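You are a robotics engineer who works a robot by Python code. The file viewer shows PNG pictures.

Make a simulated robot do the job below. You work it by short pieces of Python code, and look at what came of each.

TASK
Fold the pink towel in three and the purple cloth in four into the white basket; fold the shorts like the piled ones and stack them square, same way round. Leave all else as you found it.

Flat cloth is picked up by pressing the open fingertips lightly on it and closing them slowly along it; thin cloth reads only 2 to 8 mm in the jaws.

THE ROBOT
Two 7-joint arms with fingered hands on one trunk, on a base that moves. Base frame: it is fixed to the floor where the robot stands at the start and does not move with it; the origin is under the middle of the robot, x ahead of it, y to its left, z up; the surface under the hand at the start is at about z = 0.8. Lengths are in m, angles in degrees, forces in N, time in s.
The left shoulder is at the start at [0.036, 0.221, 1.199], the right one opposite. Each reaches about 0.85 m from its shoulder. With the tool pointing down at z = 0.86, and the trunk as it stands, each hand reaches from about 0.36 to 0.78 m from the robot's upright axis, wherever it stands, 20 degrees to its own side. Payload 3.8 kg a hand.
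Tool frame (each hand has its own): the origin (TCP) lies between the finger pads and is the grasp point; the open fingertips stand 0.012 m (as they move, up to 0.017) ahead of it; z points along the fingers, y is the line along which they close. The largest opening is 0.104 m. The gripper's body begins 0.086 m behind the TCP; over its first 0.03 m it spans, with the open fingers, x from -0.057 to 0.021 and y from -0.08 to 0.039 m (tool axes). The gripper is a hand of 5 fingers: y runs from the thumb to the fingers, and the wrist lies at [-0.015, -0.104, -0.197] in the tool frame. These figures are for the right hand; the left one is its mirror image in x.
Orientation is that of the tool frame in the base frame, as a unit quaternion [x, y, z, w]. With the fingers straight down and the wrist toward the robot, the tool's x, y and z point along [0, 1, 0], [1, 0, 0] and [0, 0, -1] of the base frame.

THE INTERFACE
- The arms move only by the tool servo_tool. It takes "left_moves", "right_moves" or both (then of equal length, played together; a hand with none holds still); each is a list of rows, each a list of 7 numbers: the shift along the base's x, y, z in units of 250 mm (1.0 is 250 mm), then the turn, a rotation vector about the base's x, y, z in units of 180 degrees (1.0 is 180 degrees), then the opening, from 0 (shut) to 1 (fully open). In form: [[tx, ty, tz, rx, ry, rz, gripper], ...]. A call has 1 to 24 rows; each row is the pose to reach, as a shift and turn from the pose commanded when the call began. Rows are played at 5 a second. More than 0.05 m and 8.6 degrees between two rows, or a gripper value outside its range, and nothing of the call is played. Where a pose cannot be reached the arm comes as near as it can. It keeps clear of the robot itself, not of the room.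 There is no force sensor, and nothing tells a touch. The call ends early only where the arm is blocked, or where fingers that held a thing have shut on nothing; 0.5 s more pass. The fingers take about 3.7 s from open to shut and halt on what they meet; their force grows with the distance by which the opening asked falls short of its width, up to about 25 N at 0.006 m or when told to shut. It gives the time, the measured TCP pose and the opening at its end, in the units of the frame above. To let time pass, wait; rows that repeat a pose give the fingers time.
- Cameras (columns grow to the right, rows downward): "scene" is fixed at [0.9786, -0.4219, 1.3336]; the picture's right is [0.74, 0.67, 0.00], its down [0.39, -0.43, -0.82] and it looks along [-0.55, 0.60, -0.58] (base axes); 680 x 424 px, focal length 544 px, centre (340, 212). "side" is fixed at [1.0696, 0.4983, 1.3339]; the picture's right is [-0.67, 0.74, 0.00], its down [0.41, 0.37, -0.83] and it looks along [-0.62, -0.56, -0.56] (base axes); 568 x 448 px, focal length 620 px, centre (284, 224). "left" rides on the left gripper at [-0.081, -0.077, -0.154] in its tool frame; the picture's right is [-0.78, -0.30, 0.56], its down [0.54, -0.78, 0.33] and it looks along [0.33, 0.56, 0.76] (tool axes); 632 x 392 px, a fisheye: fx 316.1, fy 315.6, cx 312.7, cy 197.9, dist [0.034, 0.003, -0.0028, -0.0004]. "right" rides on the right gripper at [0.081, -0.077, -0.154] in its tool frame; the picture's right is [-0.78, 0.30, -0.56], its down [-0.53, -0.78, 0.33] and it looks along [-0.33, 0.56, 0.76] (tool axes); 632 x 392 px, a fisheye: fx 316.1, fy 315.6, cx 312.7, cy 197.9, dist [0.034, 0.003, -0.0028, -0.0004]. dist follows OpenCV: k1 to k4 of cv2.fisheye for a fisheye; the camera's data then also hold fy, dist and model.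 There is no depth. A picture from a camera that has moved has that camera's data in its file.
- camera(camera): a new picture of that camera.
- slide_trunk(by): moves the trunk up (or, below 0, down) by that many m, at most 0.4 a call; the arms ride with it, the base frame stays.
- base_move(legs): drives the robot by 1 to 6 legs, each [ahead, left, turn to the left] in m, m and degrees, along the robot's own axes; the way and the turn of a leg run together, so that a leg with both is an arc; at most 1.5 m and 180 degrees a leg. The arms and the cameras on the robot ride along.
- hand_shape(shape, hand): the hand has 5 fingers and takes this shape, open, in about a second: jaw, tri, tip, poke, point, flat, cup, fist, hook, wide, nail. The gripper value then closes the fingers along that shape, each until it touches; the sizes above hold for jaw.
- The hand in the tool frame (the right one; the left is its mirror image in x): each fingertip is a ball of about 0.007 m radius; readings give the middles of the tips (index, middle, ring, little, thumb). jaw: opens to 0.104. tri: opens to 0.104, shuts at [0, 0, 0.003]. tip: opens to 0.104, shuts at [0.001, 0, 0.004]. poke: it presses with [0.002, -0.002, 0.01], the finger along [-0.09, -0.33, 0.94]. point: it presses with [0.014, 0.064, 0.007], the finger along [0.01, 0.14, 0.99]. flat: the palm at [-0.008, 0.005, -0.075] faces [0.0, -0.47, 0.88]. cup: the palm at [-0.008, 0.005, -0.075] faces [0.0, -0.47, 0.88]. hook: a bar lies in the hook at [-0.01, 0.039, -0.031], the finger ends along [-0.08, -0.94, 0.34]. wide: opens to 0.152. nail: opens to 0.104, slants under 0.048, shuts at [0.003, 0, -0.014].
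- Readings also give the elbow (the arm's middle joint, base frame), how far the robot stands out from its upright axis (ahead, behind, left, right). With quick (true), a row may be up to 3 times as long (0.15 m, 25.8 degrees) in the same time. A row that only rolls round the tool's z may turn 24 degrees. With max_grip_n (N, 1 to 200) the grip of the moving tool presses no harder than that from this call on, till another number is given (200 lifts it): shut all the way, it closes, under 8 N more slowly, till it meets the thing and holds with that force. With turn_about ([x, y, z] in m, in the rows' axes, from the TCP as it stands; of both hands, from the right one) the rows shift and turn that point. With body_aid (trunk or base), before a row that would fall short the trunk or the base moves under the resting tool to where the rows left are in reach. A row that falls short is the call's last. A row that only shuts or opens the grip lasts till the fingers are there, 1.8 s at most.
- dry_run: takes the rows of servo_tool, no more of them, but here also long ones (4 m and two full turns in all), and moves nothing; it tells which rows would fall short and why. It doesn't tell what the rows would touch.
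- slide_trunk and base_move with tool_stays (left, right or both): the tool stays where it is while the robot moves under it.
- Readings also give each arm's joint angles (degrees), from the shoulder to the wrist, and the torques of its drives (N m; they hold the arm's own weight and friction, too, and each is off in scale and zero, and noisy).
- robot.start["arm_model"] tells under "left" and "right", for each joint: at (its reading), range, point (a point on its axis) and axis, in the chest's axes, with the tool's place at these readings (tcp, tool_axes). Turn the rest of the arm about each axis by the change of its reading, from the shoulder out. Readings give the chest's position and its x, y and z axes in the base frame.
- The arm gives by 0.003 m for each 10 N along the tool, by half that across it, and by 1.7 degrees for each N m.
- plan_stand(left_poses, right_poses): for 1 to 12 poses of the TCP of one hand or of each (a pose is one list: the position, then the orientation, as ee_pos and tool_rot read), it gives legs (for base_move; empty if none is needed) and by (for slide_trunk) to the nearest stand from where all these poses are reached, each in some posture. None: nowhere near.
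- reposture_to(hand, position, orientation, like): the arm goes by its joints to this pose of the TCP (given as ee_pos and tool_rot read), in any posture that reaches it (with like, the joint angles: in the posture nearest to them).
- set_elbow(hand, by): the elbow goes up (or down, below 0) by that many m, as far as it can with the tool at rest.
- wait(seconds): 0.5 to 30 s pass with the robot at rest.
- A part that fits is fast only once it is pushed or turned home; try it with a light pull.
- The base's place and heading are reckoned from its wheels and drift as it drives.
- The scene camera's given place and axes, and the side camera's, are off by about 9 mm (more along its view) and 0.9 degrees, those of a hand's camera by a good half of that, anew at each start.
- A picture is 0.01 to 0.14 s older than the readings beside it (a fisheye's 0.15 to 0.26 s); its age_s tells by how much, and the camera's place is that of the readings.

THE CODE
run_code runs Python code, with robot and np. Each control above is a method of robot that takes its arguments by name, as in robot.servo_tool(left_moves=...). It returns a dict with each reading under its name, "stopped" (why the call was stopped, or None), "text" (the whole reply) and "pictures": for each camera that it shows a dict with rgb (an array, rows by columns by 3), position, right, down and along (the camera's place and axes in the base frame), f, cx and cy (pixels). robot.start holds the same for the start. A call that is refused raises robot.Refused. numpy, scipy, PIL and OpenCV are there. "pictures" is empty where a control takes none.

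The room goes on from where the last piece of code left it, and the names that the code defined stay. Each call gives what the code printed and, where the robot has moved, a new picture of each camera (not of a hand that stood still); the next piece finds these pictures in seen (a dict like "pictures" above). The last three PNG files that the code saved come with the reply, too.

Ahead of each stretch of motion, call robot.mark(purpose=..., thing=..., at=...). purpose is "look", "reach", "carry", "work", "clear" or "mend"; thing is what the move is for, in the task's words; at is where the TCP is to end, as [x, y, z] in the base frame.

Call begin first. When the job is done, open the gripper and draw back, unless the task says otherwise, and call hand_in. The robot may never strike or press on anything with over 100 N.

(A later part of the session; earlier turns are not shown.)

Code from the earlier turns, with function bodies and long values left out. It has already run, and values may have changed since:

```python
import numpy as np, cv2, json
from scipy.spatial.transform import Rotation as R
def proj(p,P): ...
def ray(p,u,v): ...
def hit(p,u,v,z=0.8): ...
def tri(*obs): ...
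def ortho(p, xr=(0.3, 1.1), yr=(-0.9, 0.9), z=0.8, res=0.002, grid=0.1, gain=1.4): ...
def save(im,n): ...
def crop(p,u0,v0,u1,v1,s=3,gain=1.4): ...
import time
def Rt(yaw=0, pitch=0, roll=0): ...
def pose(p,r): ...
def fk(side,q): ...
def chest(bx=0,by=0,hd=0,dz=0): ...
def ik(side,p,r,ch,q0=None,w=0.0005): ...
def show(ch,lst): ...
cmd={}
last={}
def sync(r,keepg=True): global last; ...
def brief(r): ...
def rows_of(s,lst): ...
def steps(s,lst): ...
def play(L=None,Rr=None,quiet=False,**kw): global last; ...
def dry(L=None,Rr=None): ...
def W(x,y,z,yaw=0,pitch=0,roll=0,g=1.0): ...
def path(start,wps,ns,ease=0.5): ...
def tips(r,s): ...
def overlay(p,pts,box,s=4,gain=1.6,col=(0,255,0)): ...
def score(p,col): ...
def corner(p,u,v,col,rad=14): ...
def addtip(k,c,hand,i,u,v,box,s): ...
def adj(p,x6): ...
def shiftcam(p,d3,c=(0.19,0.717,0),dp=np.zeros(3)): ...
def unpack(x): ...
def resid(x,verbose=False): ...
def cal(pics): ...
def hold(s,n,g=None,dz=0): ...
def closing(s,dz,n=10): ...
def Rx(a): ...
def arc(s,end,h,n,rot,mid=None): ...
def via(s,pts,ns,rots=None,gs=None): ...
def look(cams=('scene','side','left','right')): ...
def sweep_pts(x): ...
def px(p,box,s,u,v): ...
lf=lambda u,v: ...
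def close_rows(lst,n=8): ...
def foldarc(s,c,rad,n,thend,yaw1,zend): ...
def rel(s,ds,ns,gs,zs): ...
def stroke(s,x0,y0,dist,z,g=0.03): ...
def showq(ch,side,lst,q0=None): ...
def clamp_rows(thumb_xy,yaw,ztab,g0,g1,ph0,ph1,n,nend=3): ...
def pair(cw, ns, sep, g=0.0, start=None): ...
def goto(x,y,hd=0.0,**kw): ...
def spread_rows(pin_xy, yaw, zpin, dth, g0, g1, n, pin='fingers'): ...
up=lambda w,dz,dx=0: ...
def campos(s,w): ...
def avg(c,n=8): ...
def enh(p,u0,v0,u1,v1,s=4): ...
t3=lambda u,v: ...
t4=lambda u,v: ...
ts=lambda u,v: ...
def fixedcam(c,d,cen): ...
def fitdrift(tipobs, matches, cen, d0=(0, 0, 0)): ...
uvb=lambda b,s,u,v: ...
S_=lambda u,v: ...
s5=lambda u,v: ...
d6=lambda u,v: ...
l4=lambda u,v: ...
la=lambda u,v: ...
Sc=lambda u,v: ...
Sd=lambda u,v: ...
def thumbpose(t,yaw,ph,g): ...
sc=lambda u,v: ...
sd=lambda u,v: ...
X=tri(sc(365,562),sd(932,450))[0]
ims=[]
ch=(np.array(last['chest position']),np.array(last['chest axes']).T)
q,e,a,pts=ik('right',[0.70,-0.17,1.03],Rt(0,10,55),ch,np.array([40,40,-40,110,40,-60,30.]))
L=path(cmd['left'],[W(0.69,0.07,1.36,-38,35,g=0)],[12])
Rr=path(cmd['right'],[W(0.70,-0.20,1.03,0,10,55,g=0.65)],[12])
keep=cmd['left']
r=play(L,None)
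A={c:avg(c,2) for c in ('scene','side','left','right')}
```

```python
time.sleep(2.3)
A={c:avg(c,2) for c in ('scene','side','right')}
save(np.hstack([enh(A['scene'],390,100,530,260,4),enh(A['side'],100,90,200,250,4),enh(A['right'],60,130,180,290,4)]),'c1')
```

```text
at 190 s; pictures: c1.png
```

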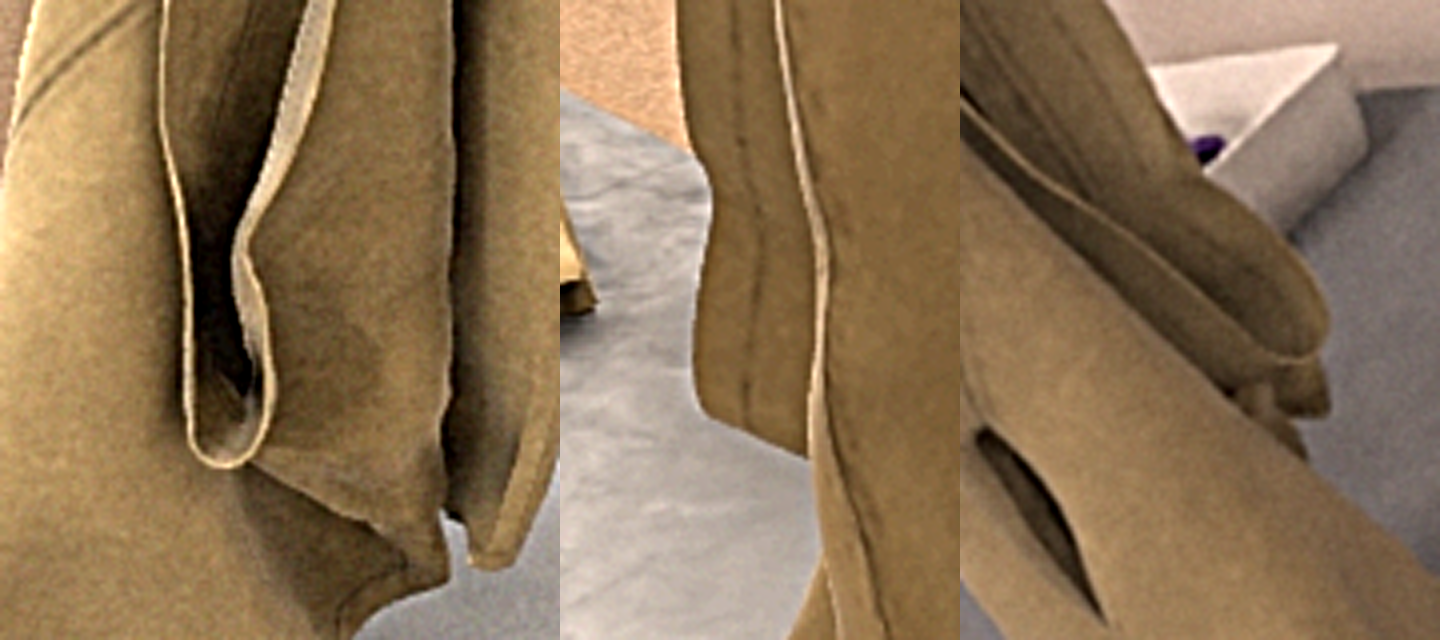

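```python
sc=lambda u,v:px(A['scene'],(390,100),4,u,v); sd=lambda u,v:px(A['side'],(100,90),4,u-560,v); rg=lambda u,v:px(A['right'],(60,130),4,u-960,v)
print('bottom',tri(sc(225,467),sd(708,415),rg(1312,357)),tri(sc(225,467),sd(708,415)))
print('kink',tri(sc(246,245),sd(711,195),rg(1203,178)))
print('far side',tri(sc(274,395),sd(692,350),rg(1310,280)))
print('near side',tri(sc(190,420),rg(1262,350)))
X=tri(sc(225,467),sd(708,415))[0]
for z in np.arange(0.97,1.02,0.01):
    Y=hit(*sd(806,458),z); print(round(z,3),Y,np.linalg.norm(Y-X).round(3),((proj(A['scene'],Y)[0]-[390,100])*4).round(),((proj(A['right'],Y)[0]-[60,130])*4+[960,0]).round())
print('body',tri(sc(40,95),px(A['right'],(0,0),1,60,205)))
```

```text
bottom (array([ 0.7405, -0.0007,  0.9996]), array([0.0006, 0.0048, 0.0047])) (array([ 0.7433, -0.0027,  1.0005]), array([0.0019, 0.0019]))
kink (array([0.7377, 0.0009, 1.0622]), array([0.0031, 0.0005, 0.0033]))
far side (array([0.749 , 0.0016, 1.0213]), array([0.0042, 0.0012, 0.0047]))
near side (array([0.7269, 0.0026, 1.0097]), array([0.002, 0.002]))
0.97 [ 0.7131 -0.0065  0.97  ] 0.043 [115. 524.] [1334.  493.]
0.98 [0.7225 0.0071 0.98  ] 0.031 [174. 487.] [1306.  438.]
0.99 [0.7319 0.0207 0.99  ] 0.028 [234. 449.] [1281.  384.]
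1.0 [0.7413 0.0342 1.    ] 0.037 [295. 412.] [1258.  332.]
1.01 [0.7508 0.0478 1.01  ] 0.052 [356. 373.] [1236.  283.]
1.02 [0.7602 0.0614 1.02  ] 0.069 [417. 335.] [1216.  237.]
body (array([0.6704, 0.0037, 1.0811]), array([0.0025, 0.0025]))
at 190 s; pictures: none, as the robot has not moved
```

```python
Rg=Rt(15,0,65); tg=np.array([0.731,0.026,1.014]); zt_=Rg.apply([0,0,1])
Rr=path(cmd['right'],[(tg-0.075*zt_,Rg,0.46),(tg,Rg,0.46)],[7,4])
d=dry(None,Rr)
if 'every row' in d['text']:
    robot.mark(purpose='reach',thing='shorts',at=tg.tolist()); r=play(None,Rr)
    A=look()
    save(np.hstack([enh(A['scene'],340,80,530,260,4),enh(A['right'],220,160,400,340,4)]),'c1')
```

```text
every row is in reach
right fingertips at the last pose, as now bent (base frame): [[0.765, 0.042, 1.018], [0.767, 0.036, 1.002], [0.77, 0.026, 0.989], [0.776, 0.009, 0.98], [0.692, 0.019, 1.012]]
t 193.0 stopped None base [0.2221, -0.158, 0.1] chest [0.2215, -0.1583, 1.1754]
  left [0.6905, 0.0703, 1.3598] err mm [ 0.5  0.3 -0.2] rot err 0.3 w 0.0053 q [81.2, 36.5, -0.4, 104.0, 74.5, -99.1, 4.4] tq [12.43, 1.17, 2.77, 1.48, -0.1, 1.67, 0.02]
  right [0.7303, 0.0265, 1.0146] err mm [-0.7  0.5  0.6] rot err 0.1 w 0.0479 q [57.8, 17.1, -57.3, 93.2, 61.7, -37.6, 64.8] tq [14.7, -1.74, 7.93, 4.17, 0.01, 1.19, 0.03]
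at 193 s; pictures: scene, right, side, c1.png
```

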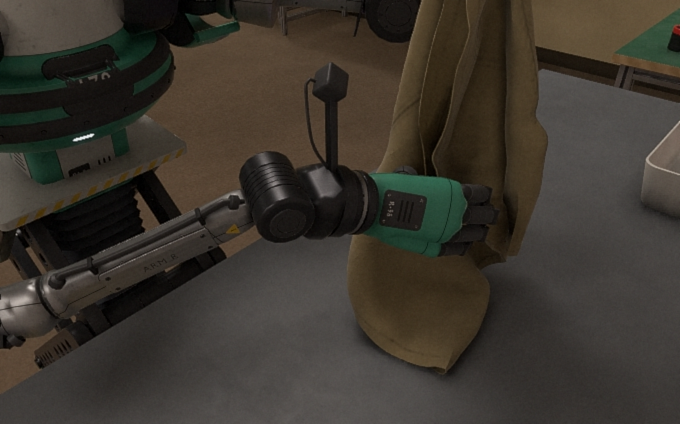

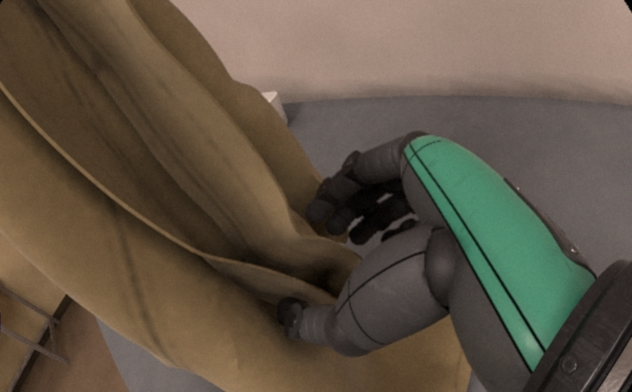

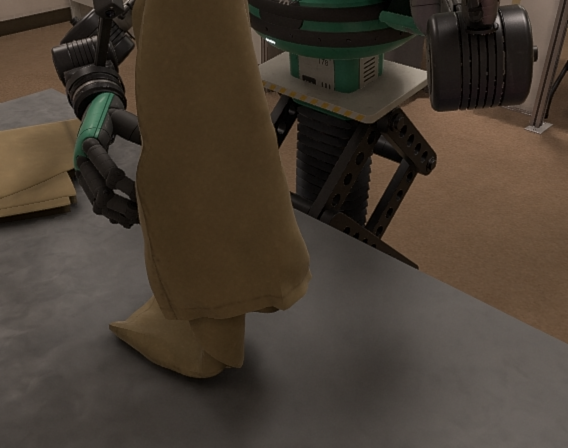

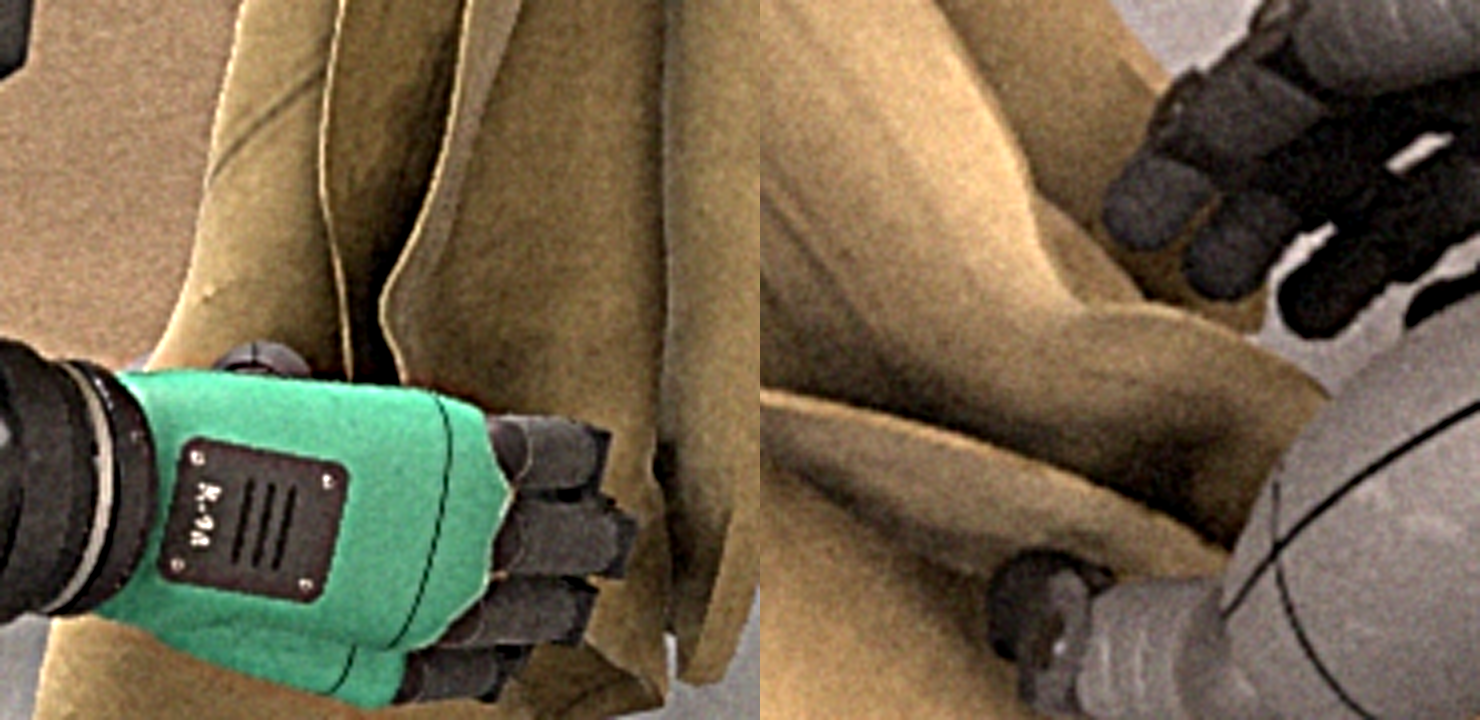

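```python
p,r_,g=cmd['right']
Rr=[(p+r_.apply([0,-0.004,0.002])*min(1,(i+1)/4),r_,g*(1-(i+1)/9)) for i in range(9)]
r=play(None,Rr,max_grip_n=14); print(r['right_fingertips'])
A=look()
save(np.hstack([enh(A['scene'],340,80,530,260,4),enh(A['right'],220,160,400,340,4)]),'c1')
```

```text
t 198.1 stopped None base [0.2221, -0.1581, 0.1] chest [0.2215, -0.1583, 1.1754]
  left [0.6906, 0.0702, 1.3598] err mm [ 0.6  0.2 -0.2] rot err 0.3 w 0.0053 q [81.2, 36.5, -0.4, 104.0, 74.5, -99.1, 4.4] tq [12.66, 1.48, 2.85, 1.45, -0.09, 1.64, 0.04]
  right [0.7263, 0.0272, 1.0131] err mm [-0.4  0.5 -0.1] rot err 0.2 w 0.0099 q [57.3, 17.3, -57.4, 94.1, 60.6, -37.7, 65.7] tq [15.14, -1.84, 7.87, 4.05, 0.13, 1.24, 0.02]
[[0.0061, 0.011, 0.0031], [-0.0118, 0.0086, 0.0029], [-0.0266, 0.0073, -0.0003], [-0.0413, 0.009, -0.0118], [0.0012, -0.0036, -0.0002]]
at 198 s; pictures: scene, right, side, c1.png
```

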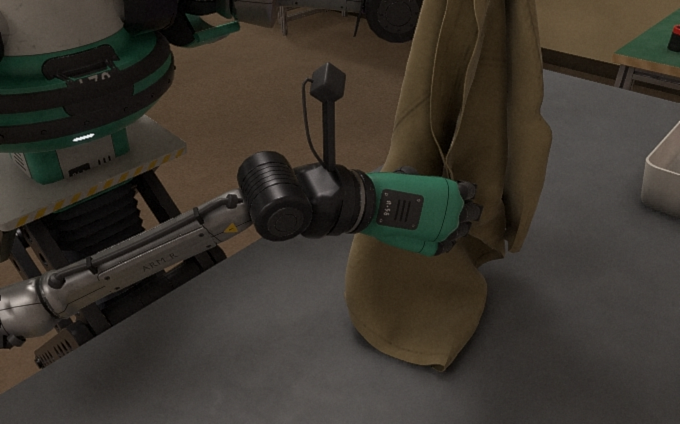

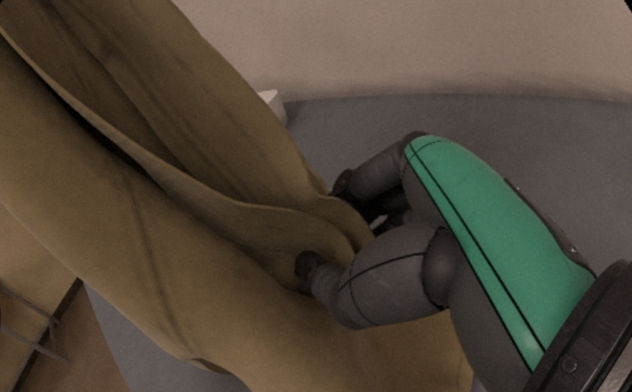

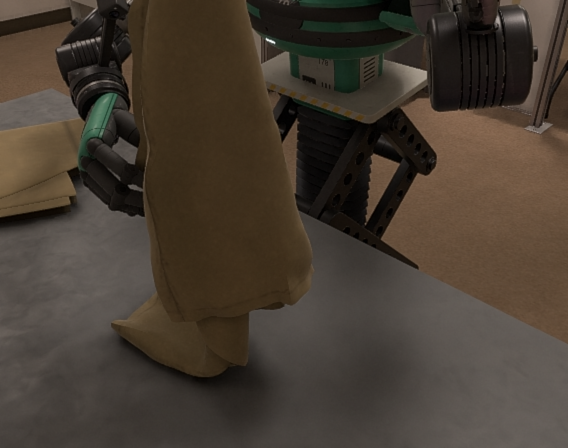

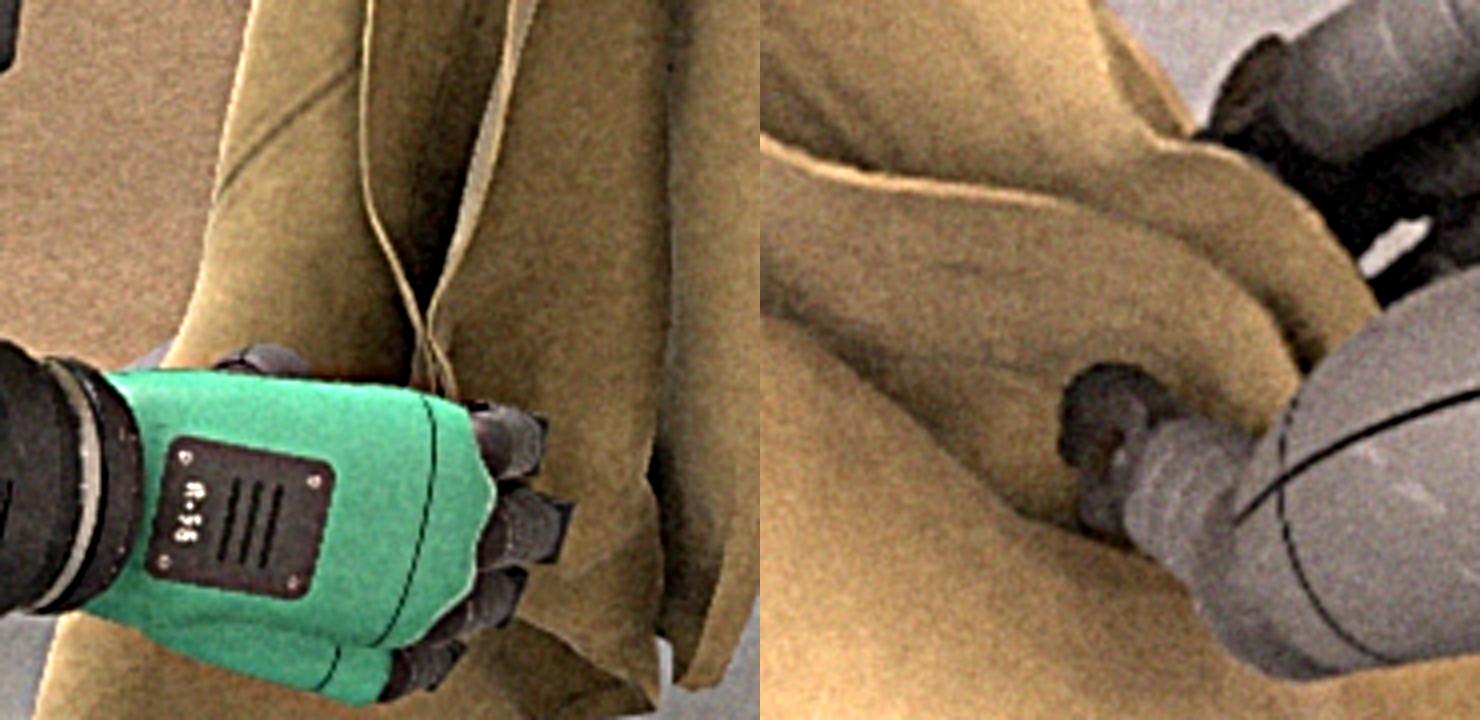

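```python
n=18; pl0=cmd['left'][0]; v0=cmd['right'][0]-pl0; Ld=np.linalg.norm(v0); v1=np.array([0,-1.,0]); u0=v0/Ld
Lw=path(cmd['left'],[W(0.66,0.02,1.34,-8,35,-25,g=0)],[n]); Rw=path(cmd['right'],[W(0.66,-0.33,1.34,8,35,5,g=0)],[n])
ax=np.cross(u0,v1); an=np.arcsin(np.linalg.norm(ax)); ax/=np.linalg.norm(ax)
L=Lw; Rr=[]
for i in range(n):
    u=(i+1)/n; u=0.5*u+0.5*(1-np.cos(np.pi*u))/2
    dist=0.349-0.012*np.sin(np.pi*u)
    Rr.append((L[i][0]+R.from_rotvec(ax*an*u).apply(u0)*dist,Rw[i][1],0.0))
print(steps('right',Rr),Rr[-1][0])
d=dry(L,Rr)
if 'every row' in d['text']:
    robot.mark(purpose='work',thing='shorts',at=[0.66,-0.33,1.34]); r=play(L,Rr)
    time.sleep(2.0); A=look()
```

```text
(np.float64(0.03656362452689428), np.float64(5.038888226620262)) [ 0.66  -0.329  1.34 ]
every row is in reach
left fingertips at the last pose, as now bent (base frame): [[0.669, 0.011, 1.346], [0.673, 0.027, 1.339], [0.674, 0.043, 1.333], [0.676, 0.062, 1.338], [0.656, 0.017, 1.338]]
right fingertips at the last pose, as now bent (base frame): [[0.668, -0.321, 1.343], [0.67, -0.338, 1.34], [0.668, -0.354, 1.34], [0.666, -0.372, 1.35], [0.656, -0.328, 1.337]]
t 203.3 stopped None base [0.2221, -0.158, 0.1] chest [0.2215, -0.1585, 1.1751]
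  left [0.6601, 0.0202, 1.3403] err mm [0.1 0.2 0.3] rot err 0.4 w 0.0053 q [74.0, 34.8, -0.3, 122.7, 63.3, -99.6, 39.6] tq [11.72, 2.56, 2.98, -0.01, -0.45, 1.14, 0.03]
  right [0.6595, -0.3292, 1.3396] err mm [-0.5 -0.2 -0.4] rot err 0.6 w 0.0049 q [99.5, 57.0, -34.7, 124.8, 67.6, -90.9, 49.3] tq [10.16, 0.59, 6.34, -2.74, -1.25, 1.13, 0.15]
at 205 s; pictures: scene, right, left, side
```

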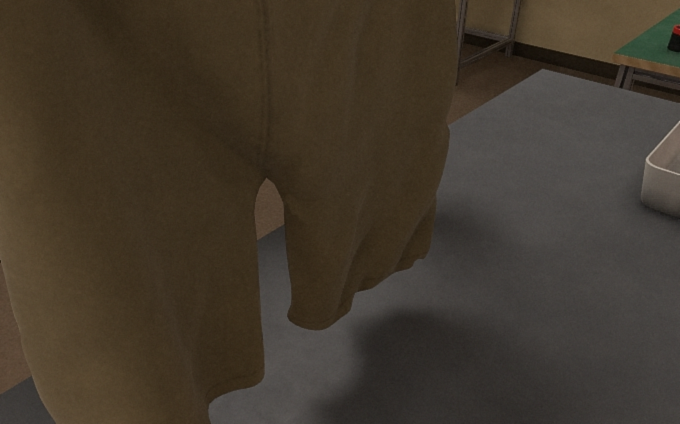

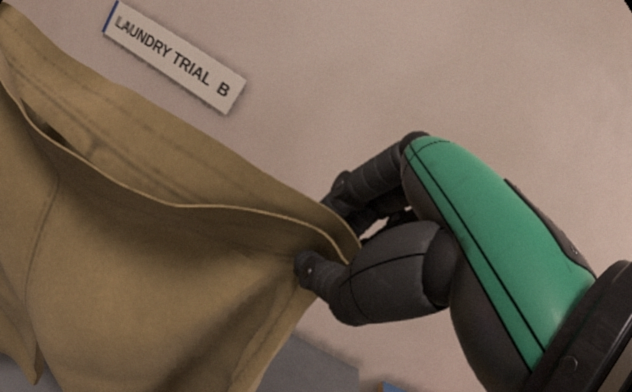

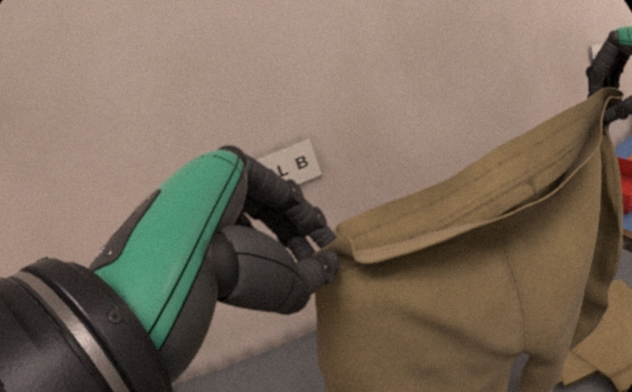

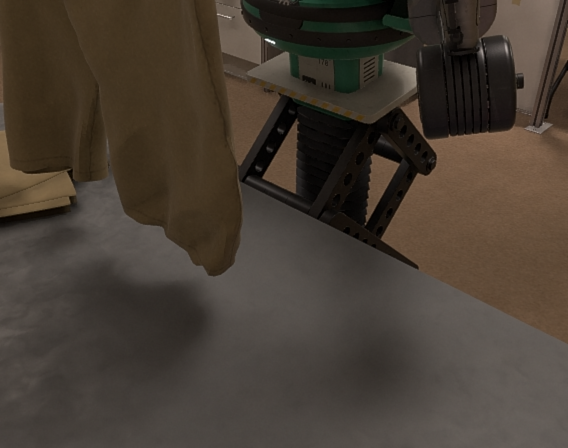

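```python
import inspect
P=look()
for c in ('scene','side'):
    print(c,P[c]['rgb'].shape)
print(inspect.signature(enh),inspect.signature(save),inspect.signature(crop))
save(enh(P['scene'],0,0,680,424,2),'a.png'); save(enh(P['side'],0,0,568,448,2),'b.png')
save(ortho(P['scene'],(0.35,1.15),(-0.85,0.55),0.815,0.0015),'c.png')
```

```text
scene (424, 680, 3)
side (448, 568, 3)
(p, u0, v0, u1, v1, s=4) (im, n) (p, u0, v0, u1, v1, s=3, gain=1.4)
at 208 s; pictures: a.png.png, b.png.png, c.png.png
```

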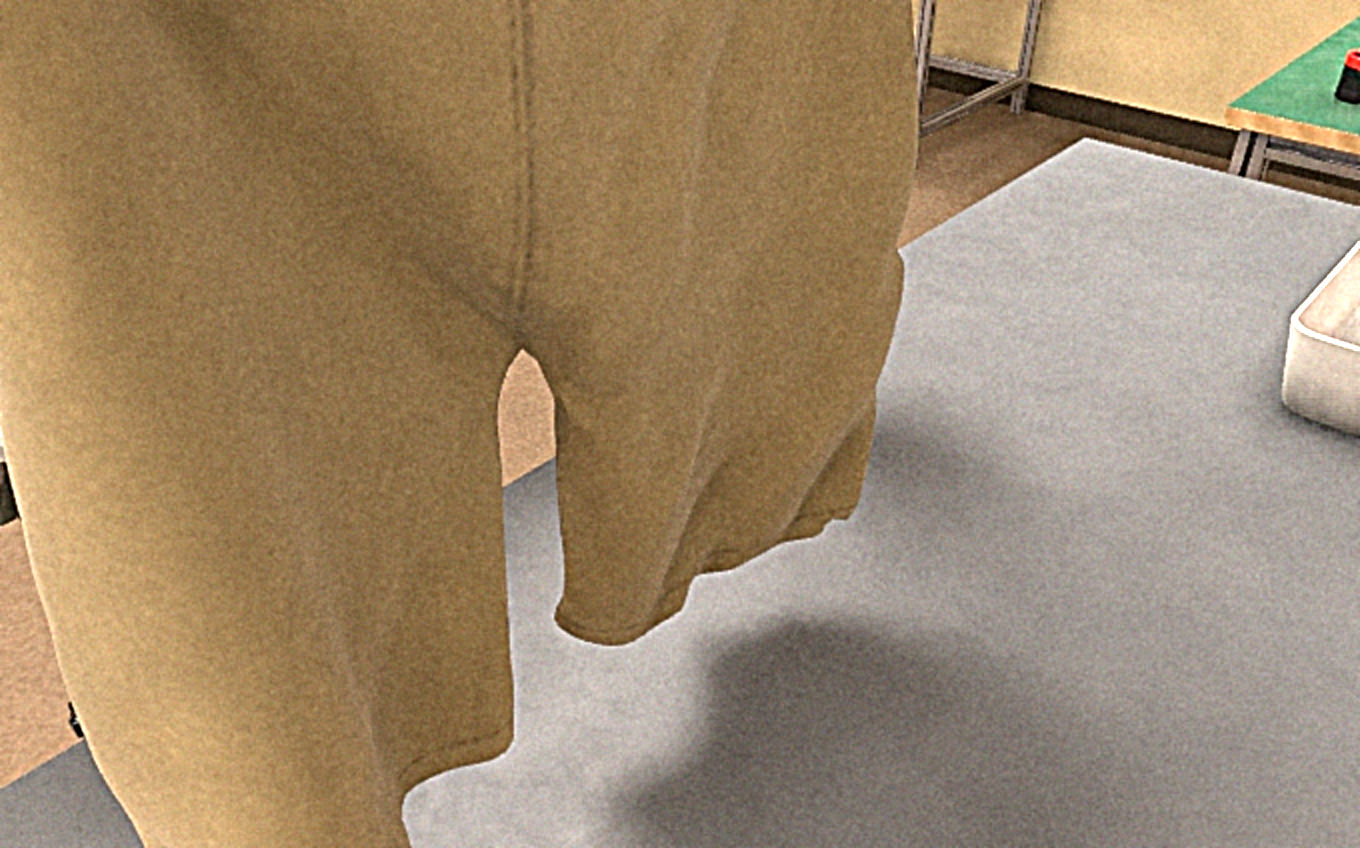

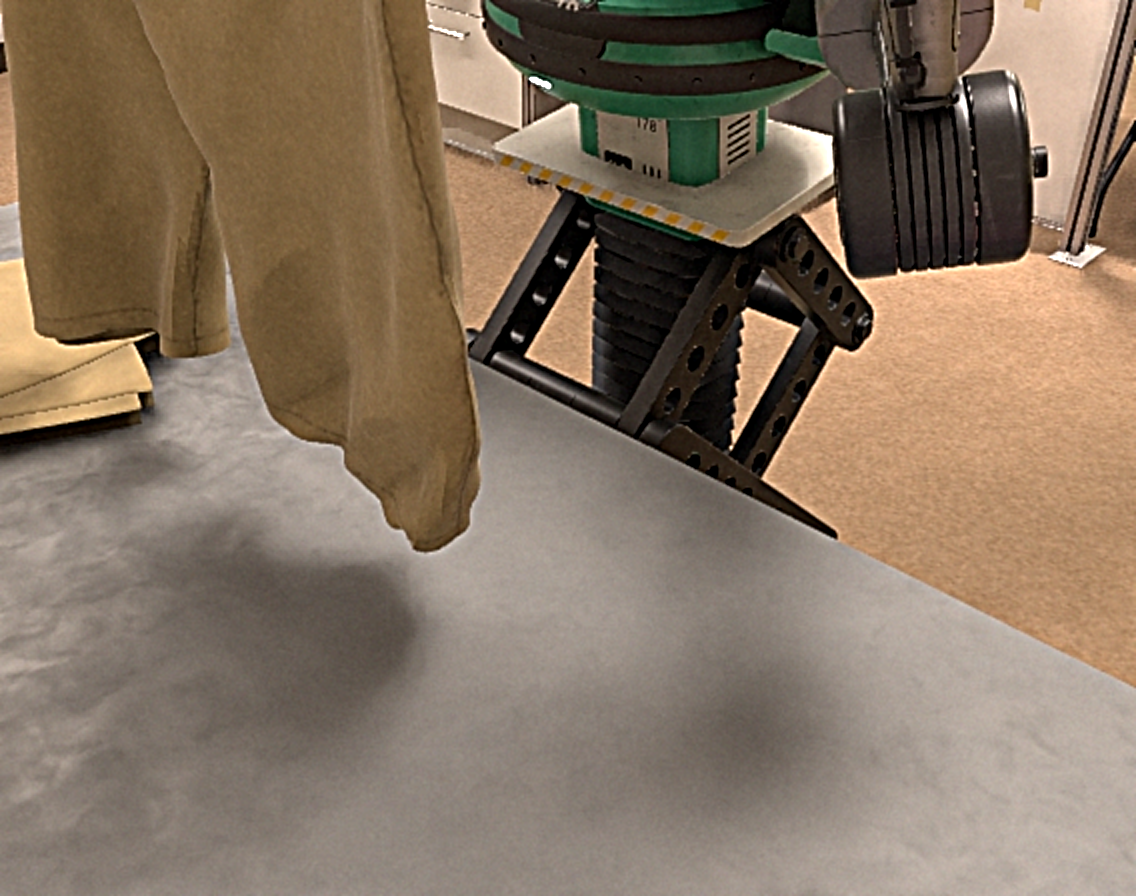

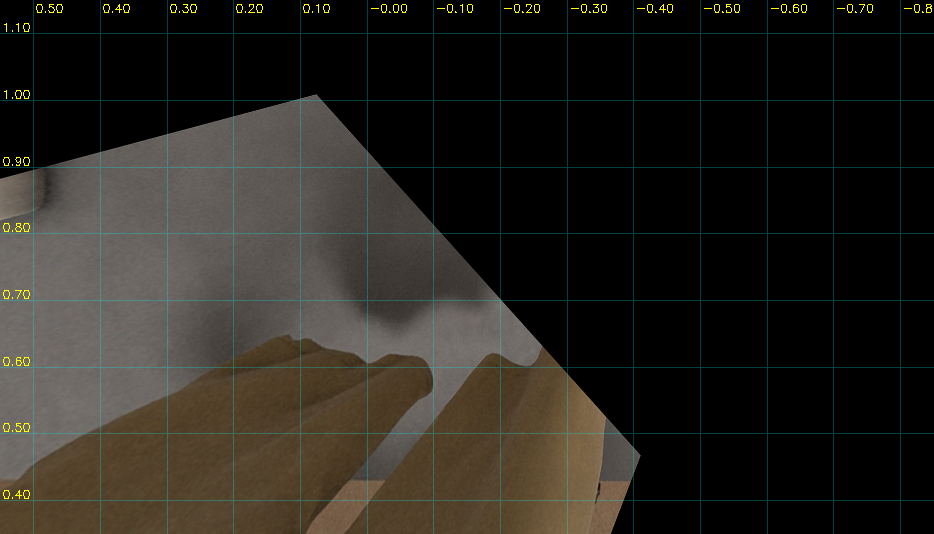

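```python
save(enh(P['left'],0,0,632,392,2),'a'); save(enh(P['right'],0,0,632,392,2),'b')
print(last['text'])
```

```text
t: 203.3
left_ee_pos: [0.6601, 0.0202, 1.3403]
left_tool_rot: [0.745, 0.564, 0.036, 0.355]
left_width: 0.0053
left_shape: jaw
left_fingertips: [[-0.0061, 0.0112, 0.0033], [0.0106, 0.009, 0.0033], [0.0281, 0.0053, -0.0006], [0.0437, 0.0074, -0.0121], [-0.002, -0.0037, 0.001]]
left_joint angles: [74.0, 34.8, -0.3, 122.7, 63.3, -99.6, 39.6]
left_joint torques: [11.72, 2.56, 2.98, -0.01, -0.45, 1.14, 0.03]
left_elbow: [0.4929, 0.229, 1.106]
right_ee_pos: [0.6595, -0.3292, 1.3396]
right_tool_rot: [0.614, 0.73, 0.253, 0.161]
right_width: 0.0049
right_shape: jaw
right_fingertips: [[0.0074, 0.0119, 0.0034], [-0.0103, 0.0068, 0.0047], [-0.0261, 0.0039, 0.0002], [-0.0431, 0.0063, -0.0123], [0.0027, -0.004, 0.0014]]
right_joint angles: [99.5, 57.0, -34.7, 124.8, 67.6, -90.9, 49.3]
right_joint torques: [10.16, 0.59, 6.34, -2.74, -1.25, 1.13, 0.15]
right_elbow: [0.433, -0.6149, 1.2041]
left joints allow a turn about the tool's z of: [190.0, -160.0]
right joints allow a turn about the tool's z of: [140.0, -200.0]
trunk travel left (down, up): [-0.247, 0.209]
robot x, y, heading: [0.2221, -0.158, 0.1]
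stands out: [0.48, 0.37, 0.46, 0.54]
chest position: [0.2215, -0.1585, 1.1751]
chest axes: [[0.9932, 0.0017, -0.1162], [-0.0017, 1.0, 0.0], [0.1162, 0.0002, 0.9932]]
at 208 s; pictures: a.png, b.png
```

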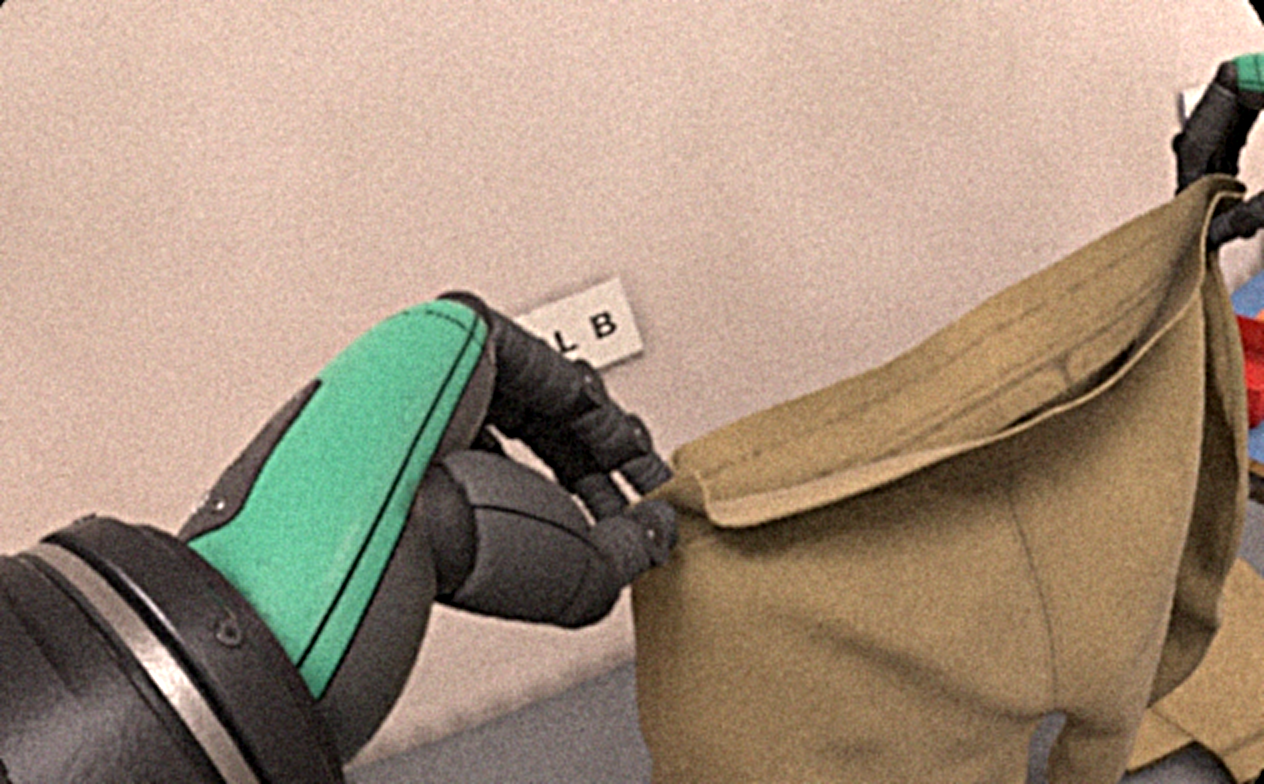

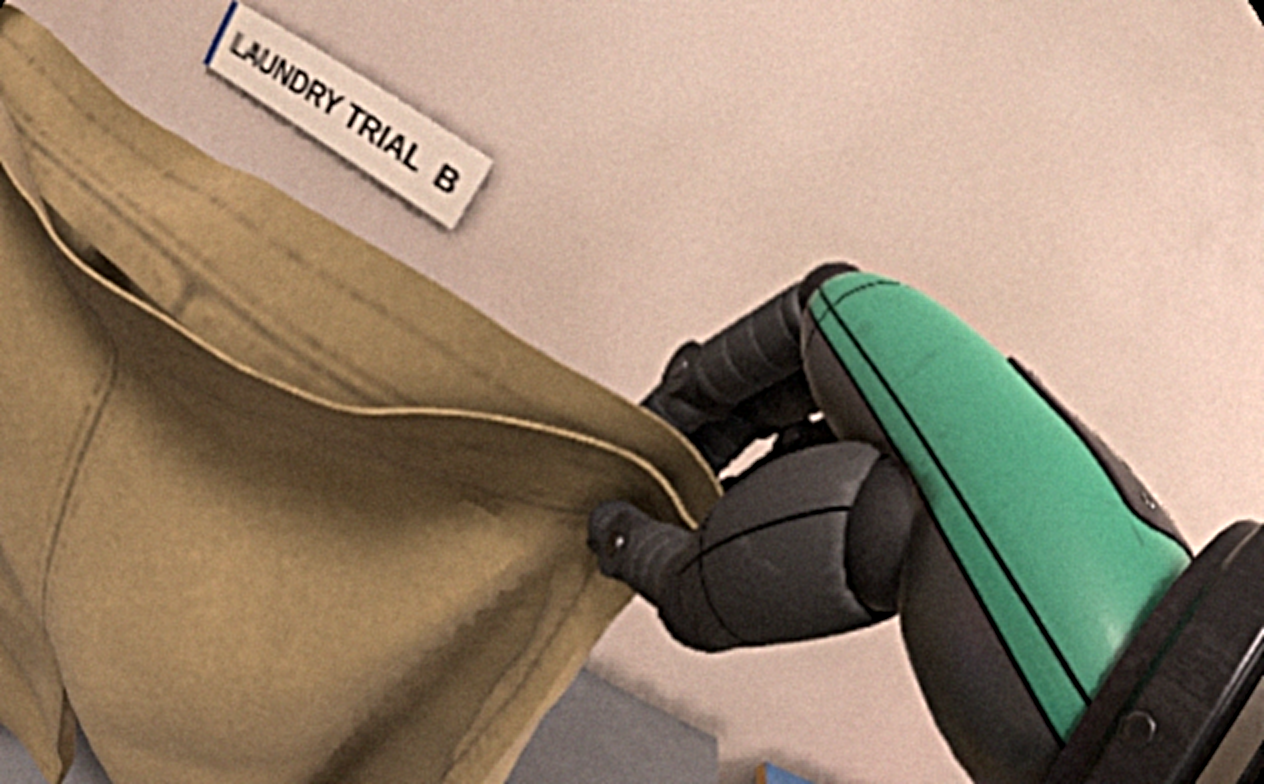

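```python
robot.mark(purpose='carry',thing='shorts',at=[0.41,0.10,1.34])
r=goto(-0.035,0.10,0.0)
yl,yr=cmd['left'][0][1],cmd['right'][0][1]; print(yl,yr)
L=path(cmd['left'],[W(0.405,0.277,1.22,-8,32,-25,0),W(0.46,0.277,1.07,-8,22,-24,0),W(0.62,0.277,0.97,-8,10,-22,0)],[4,4,6])
Rr=path(cmd['right'],[W(0.405,-0.075,1.22,8,32,5,0),W(0.46,-0.075,1.07,8,22,6,0),W(0.62,-0.075,0.97,8,10,8,0)],[4,4,6])
print(steps('left',L),steps('right',Rr))
d=dry(L,Rr)
```

```text
t 211.1 stopped None base [-0.0379, 0.1016, -0.0] chest [-0.0337, 0.0996, 1.1752]
  left [0.4054, 0.2775, 1.3403] err mm [0. 0. 0.] rot err 0.0 w 0.0053 q [74.0, 34.8, -0.3, 122.7, 63.3, -99.6, 39.5] tq [10.97, 2.17, 2.94, 0.26, -0.53, 1.25, -0.01]
  right [0.4039, -0.0711, 1.3404] err mm [0. 0. 0.] rot err 0.0 w 0.0049 q [99.6, 57.0, -34.7, 124.9, 67.5, -91.0, 49.3] tq [10.6, 0.36, 6.43, -2.83, -1.17, 1.0, 0.05]
0.2775 -0.0711
(np.float64(0.04414343879721643), np.float64(2.5124373153737967)) (np.float64(0.04413233800113298), np.float64(2.5124373153737936))
every row is in reach
left fingertips at the last pose, as now bent (base frame): [[0.63, 0.268, 0.971], [0.631, 0.284, 0.965], [0.631, 0.301, 0.961], [0.634, 0.319, 0.966], [0.616, 0.275, 0.969]]
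right fingertips at the last pose, as now bent (base frame): [[0.631, -0.066, 0.968], [0.63, -0.084, 0.965], [0.629, -0.101, 0.966], [0.632, -0.118, 0.976], [0.617, -0.074, 0.968]]
at 211 s; pictures: scene, right, left, side
```

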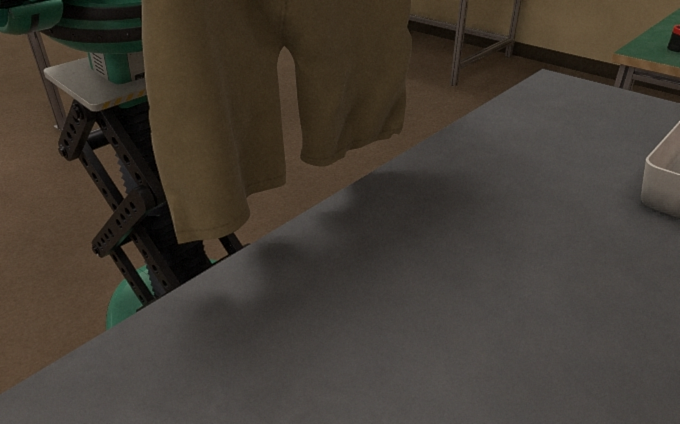

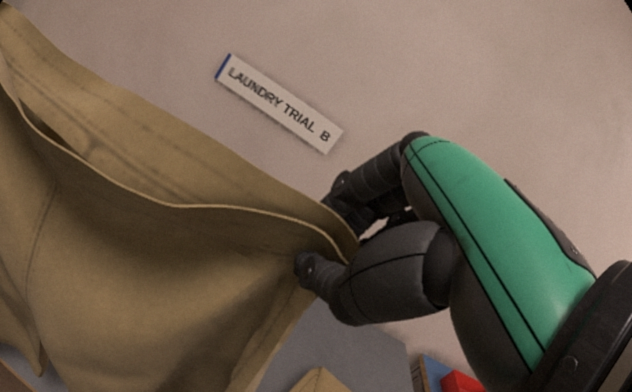

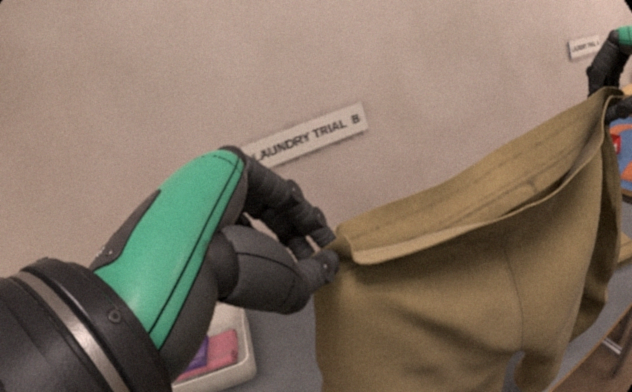

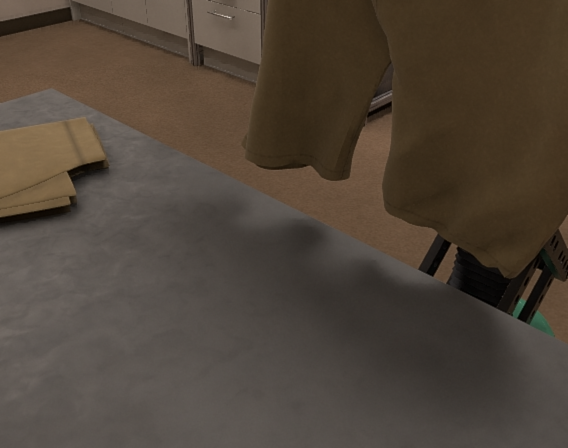

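```python
L=path(cmd['left'],[W(0.385,0.277,1.22,-8,28,-25,0),W(0.44,0.277,1.08,-8,20,-24,0),W(0.62,0.277,0.97,-8,10,-22,0)],[4,4,6])
Rr=path(cmd['right'],[W(0.385,-0.074,1.22,8,28,5,0),W(0.44,-0.074,1.08,8,20,6,0),W(0.62,-0.074,0.97,8,10,8,0)],[4,4,6])
d=dry(L,Rr)
if 'every row' in d['text']:
    robot.mark(purpose='work',thing='shorts',at=[0.62,0.277,0.97])
    r=play(L,Rr)
```

```text
every row is in reach
left fingertips at the last pose, as now bent (base frame): [[0.63, 0.268, 0.971], [0.631, 0.284, 0.965], [0.631, 0.301, 0.961], [0.634, 0.319, 0.966], [0.616, 0.275, 0.969]]
right fingertips at the last pose, as now bent (base frame): [[0.631, -0.065, 0.968], [0.63, -0.083, 0.965], [0.629, -0.1, 0.966], [0.632, -0.117, 0.976], [0.617, -0.073, 0.968]]
t 217.5 stopped None base [-0.0378, 0.1014, -0.0] chest [-0.0331, 0.0989, 1.1744]
  left [0.62, 0.2764, 0.9701] err mm [ 0.  -0.6  0.1] rot err 0.4 w 0.0053 q [48.4, 24.4, -15.3, 84.4, 47.2, -70.2, 12.3] tq [15.22, 3.23, 4.37, 6.49, 0.09, 1.13, -0.02]
  right [0.6218, -0.0739, 0.9688] err mm [ 1.8  0.1 -1.2] rot err 0.2 w 0.003 q [68.6, 43.2, -55.3, 88.4, 51.8, -58.5, 33.7] tq [18.01, 1.97, 9.63, 2.08, -0.49, 1.06, 0.02]
at 218 s; pictures: scene, right, left, side
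```

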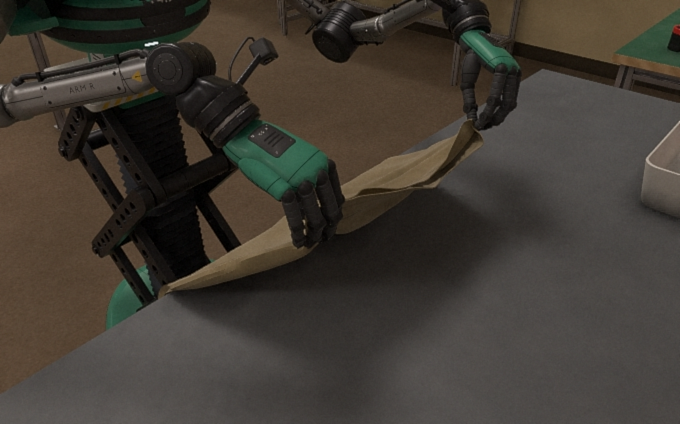

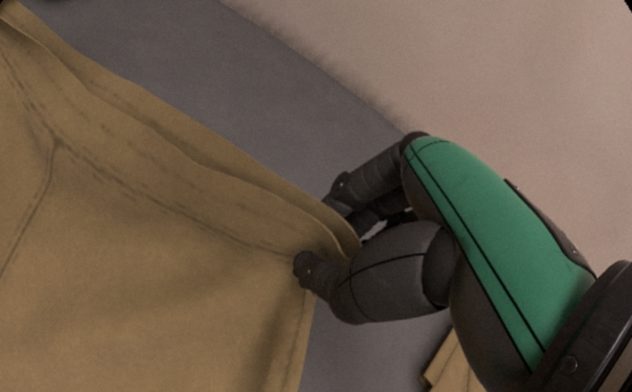

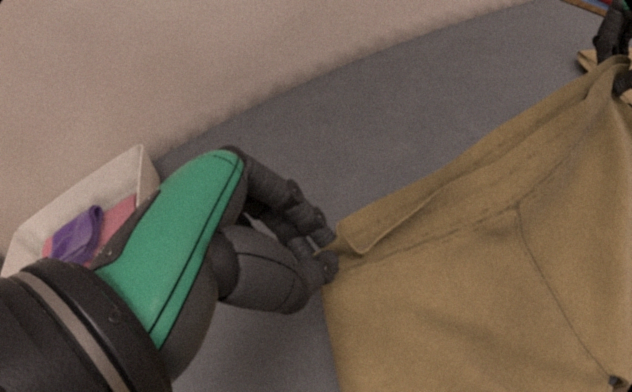

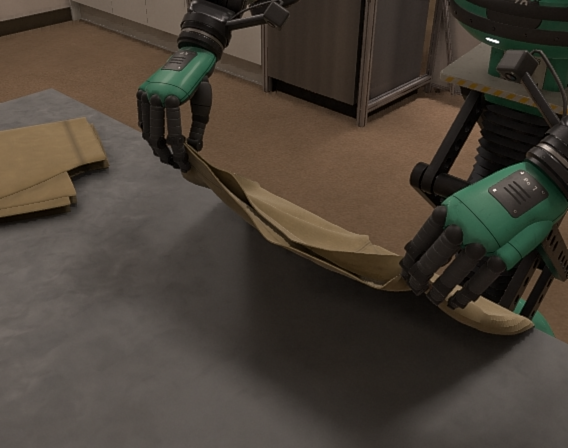

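```python
robot.mark(purpose='work',thing='shorts',at=[0.88,0.277,0.97])
r=goto(0.222,0.10,0.0)
L=path(cmd['left'],[W(0.97,0.280,0.826,-8,0,-18,0)],[7])
Rr=path(cmd['right'],[W(0.97,-0.077,0.828,8,0,10,0)],[7])
d=dry(L,Rr)
```

```text
t 220.8 stopped None base [0.2205, 0.0985, -0.1] chest [0.2272, 0.0964, 1.1744]
  left [0.8809, 0.271, 0.9693] err mm [0. 0. 0.] rot err 0.0 w 0.0053 q [48.4, 24.4, -15.3, 84.4, 47.2, -70.2, 12.3] tq [15.55, 3.02, 4.18, 6.22, 0.14, 0.92, -0.03]
  right [0.8808, -0.0795, 0.9683] err mm [0. 0. 0.] rot err 0.0 w 0.003 q [68.6, 43.2, -55.3, 88.3, 51.8, -58.4, 33.7] tq [17.17, 2.43, 9.46, 1.87, -0.41, 1.01, 0.06]
left hand would fall short: row 7 (row 7: the arm is stretched; short by 0.011 m and 1.0 degrees; the last pose is in reach with the trunk moved by -0.1 m; with body_aid the robot looks for a place from which the rows are in reach)
right hand would fall short: row 7 (row 7: the arm is stretched; short by 0.003 m and 0.0 degrees; the last pose is in reach with the trunk moved by -0.1 m; with body_aid the robot looks for a place from which the rows are in reach)
left fingertips at the last pose, as now bent (base frame): [[0.979, 0.272, 0.825], [0.979, 0.288, 0.821], [0.978, 0.306, 0.818], [0.982, 0.323, 0.825], [0.965, 0.278, 0.827]]
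right fingertips at the last pose, as now bent (base frame): [[0.977, -0.068, 0.826], [0.976, -0.086, 0.824], [0.975, -0.103, 0.824], [0.979, -0.12, 0.833], [0.964, -0.076, 0.828]]
at 221 s; pictures: scene, right, left, side
```

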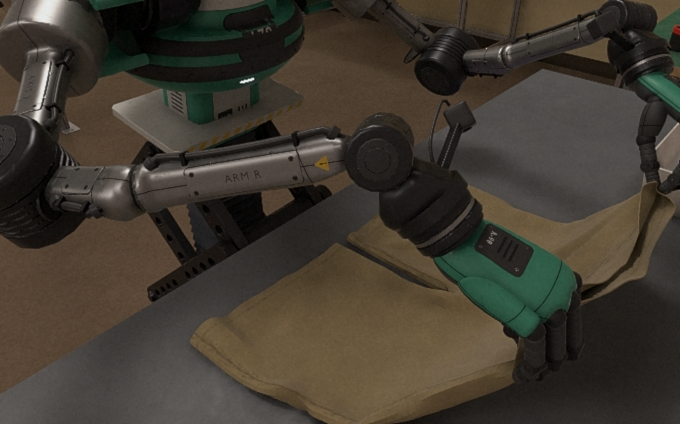

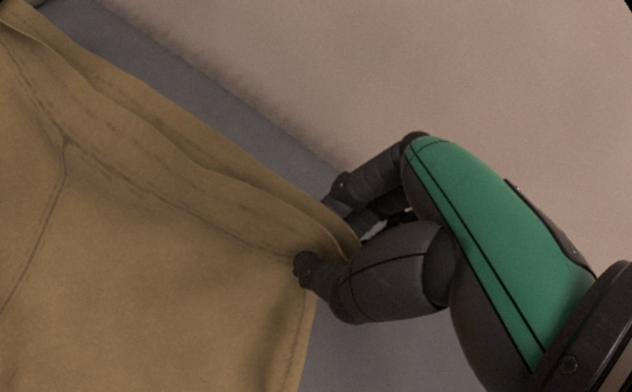

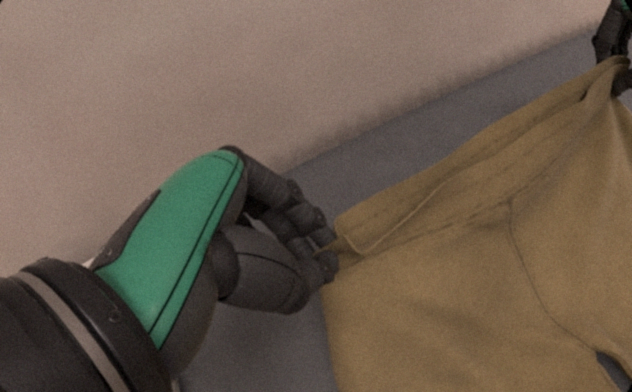

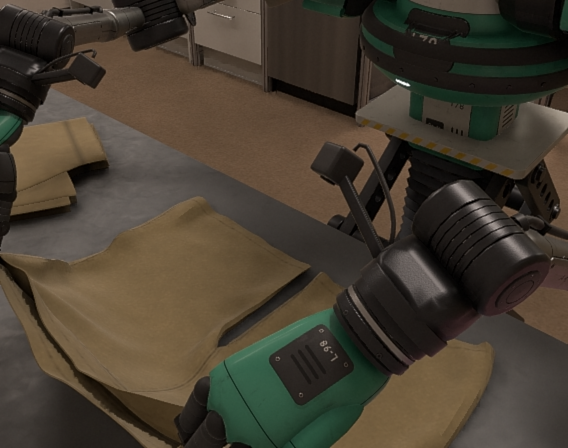

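```python
robot.mark(purpose='work',thing='shorts',at=[0.97,0.275,0.826])
r=robot.slide_trunk(by=-0.07); sync(r); brief(r); print(r['stopped'], r['chest axes'], r['stands out'])
L=path(cmd['left'],[W(0.972,0.275,0.826,-8,-2,-18,0)],[6])
Rr=path(cmd['right'],[W(0.972,-0.083,0.828,8,-2,10,0)],[6])
d=dry(L,Rr)
P=look()
save(ortho(P['scene'],(0.35,1.15),(-0.45,0.55),0.806,0.0012),'a'); save(ortho(P['side'],(0.35,1.15),(-0.45,0.55),0.806,0.0012),'b')
```

```text
t 222.3 stopped None base [0.2203, 0.0985, -0.1] chest [0.2504, 0.0964, 1.1005]
  left [0.8786, 0.2711, 0.9022] err mm [0. 0. 0.] rot err 0.0 w 0.0053 q [49.9, 26.1, -13.6, 92.1, 46.7, -73.4, 15.3] tq [13.93, 2.73, 3.93, 5.79, 0.08, 1.04, -0.07]
  right [0.8795, -0.0797, 0.9004] err mm [0. 0. 0.] rot err 0.0 w 0.003 q [58.4, 36.0, -32.9, 95.6, 41.7, -70.5, 26.9] tq [15.61, 2.34, 7.53, 3.36, -0.35, 1.1, 0.1]
None [[0.9791, -0.0039, -0.2035], [0.004, 1.0, 0.0], [0.2035, -0.0008, 0.9791]] [0.71, 0.34, 0.41, 0.46]
every row is in reach
left fingertips at the last pose, as now bent (base frame): [[0.983, 0.266, 0.822], [0.983, 0.283, 0.818], [0.982, 0.301, 0.815], [0.986, 0.318, 0.822], [0.969, 0.273, 0.824]]
right fingertips at the last pose, as now bent (base frame): [[0.98, -0.074, 0.823], [0.979, -0.092, 0.821], [0.978, -0.109, 0.822], [0.983, -0.126, 0.831], [0.967, -0.081, 0.826]]
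at 223 s; pictures: scene, right, left, side, a.png, b.png
```

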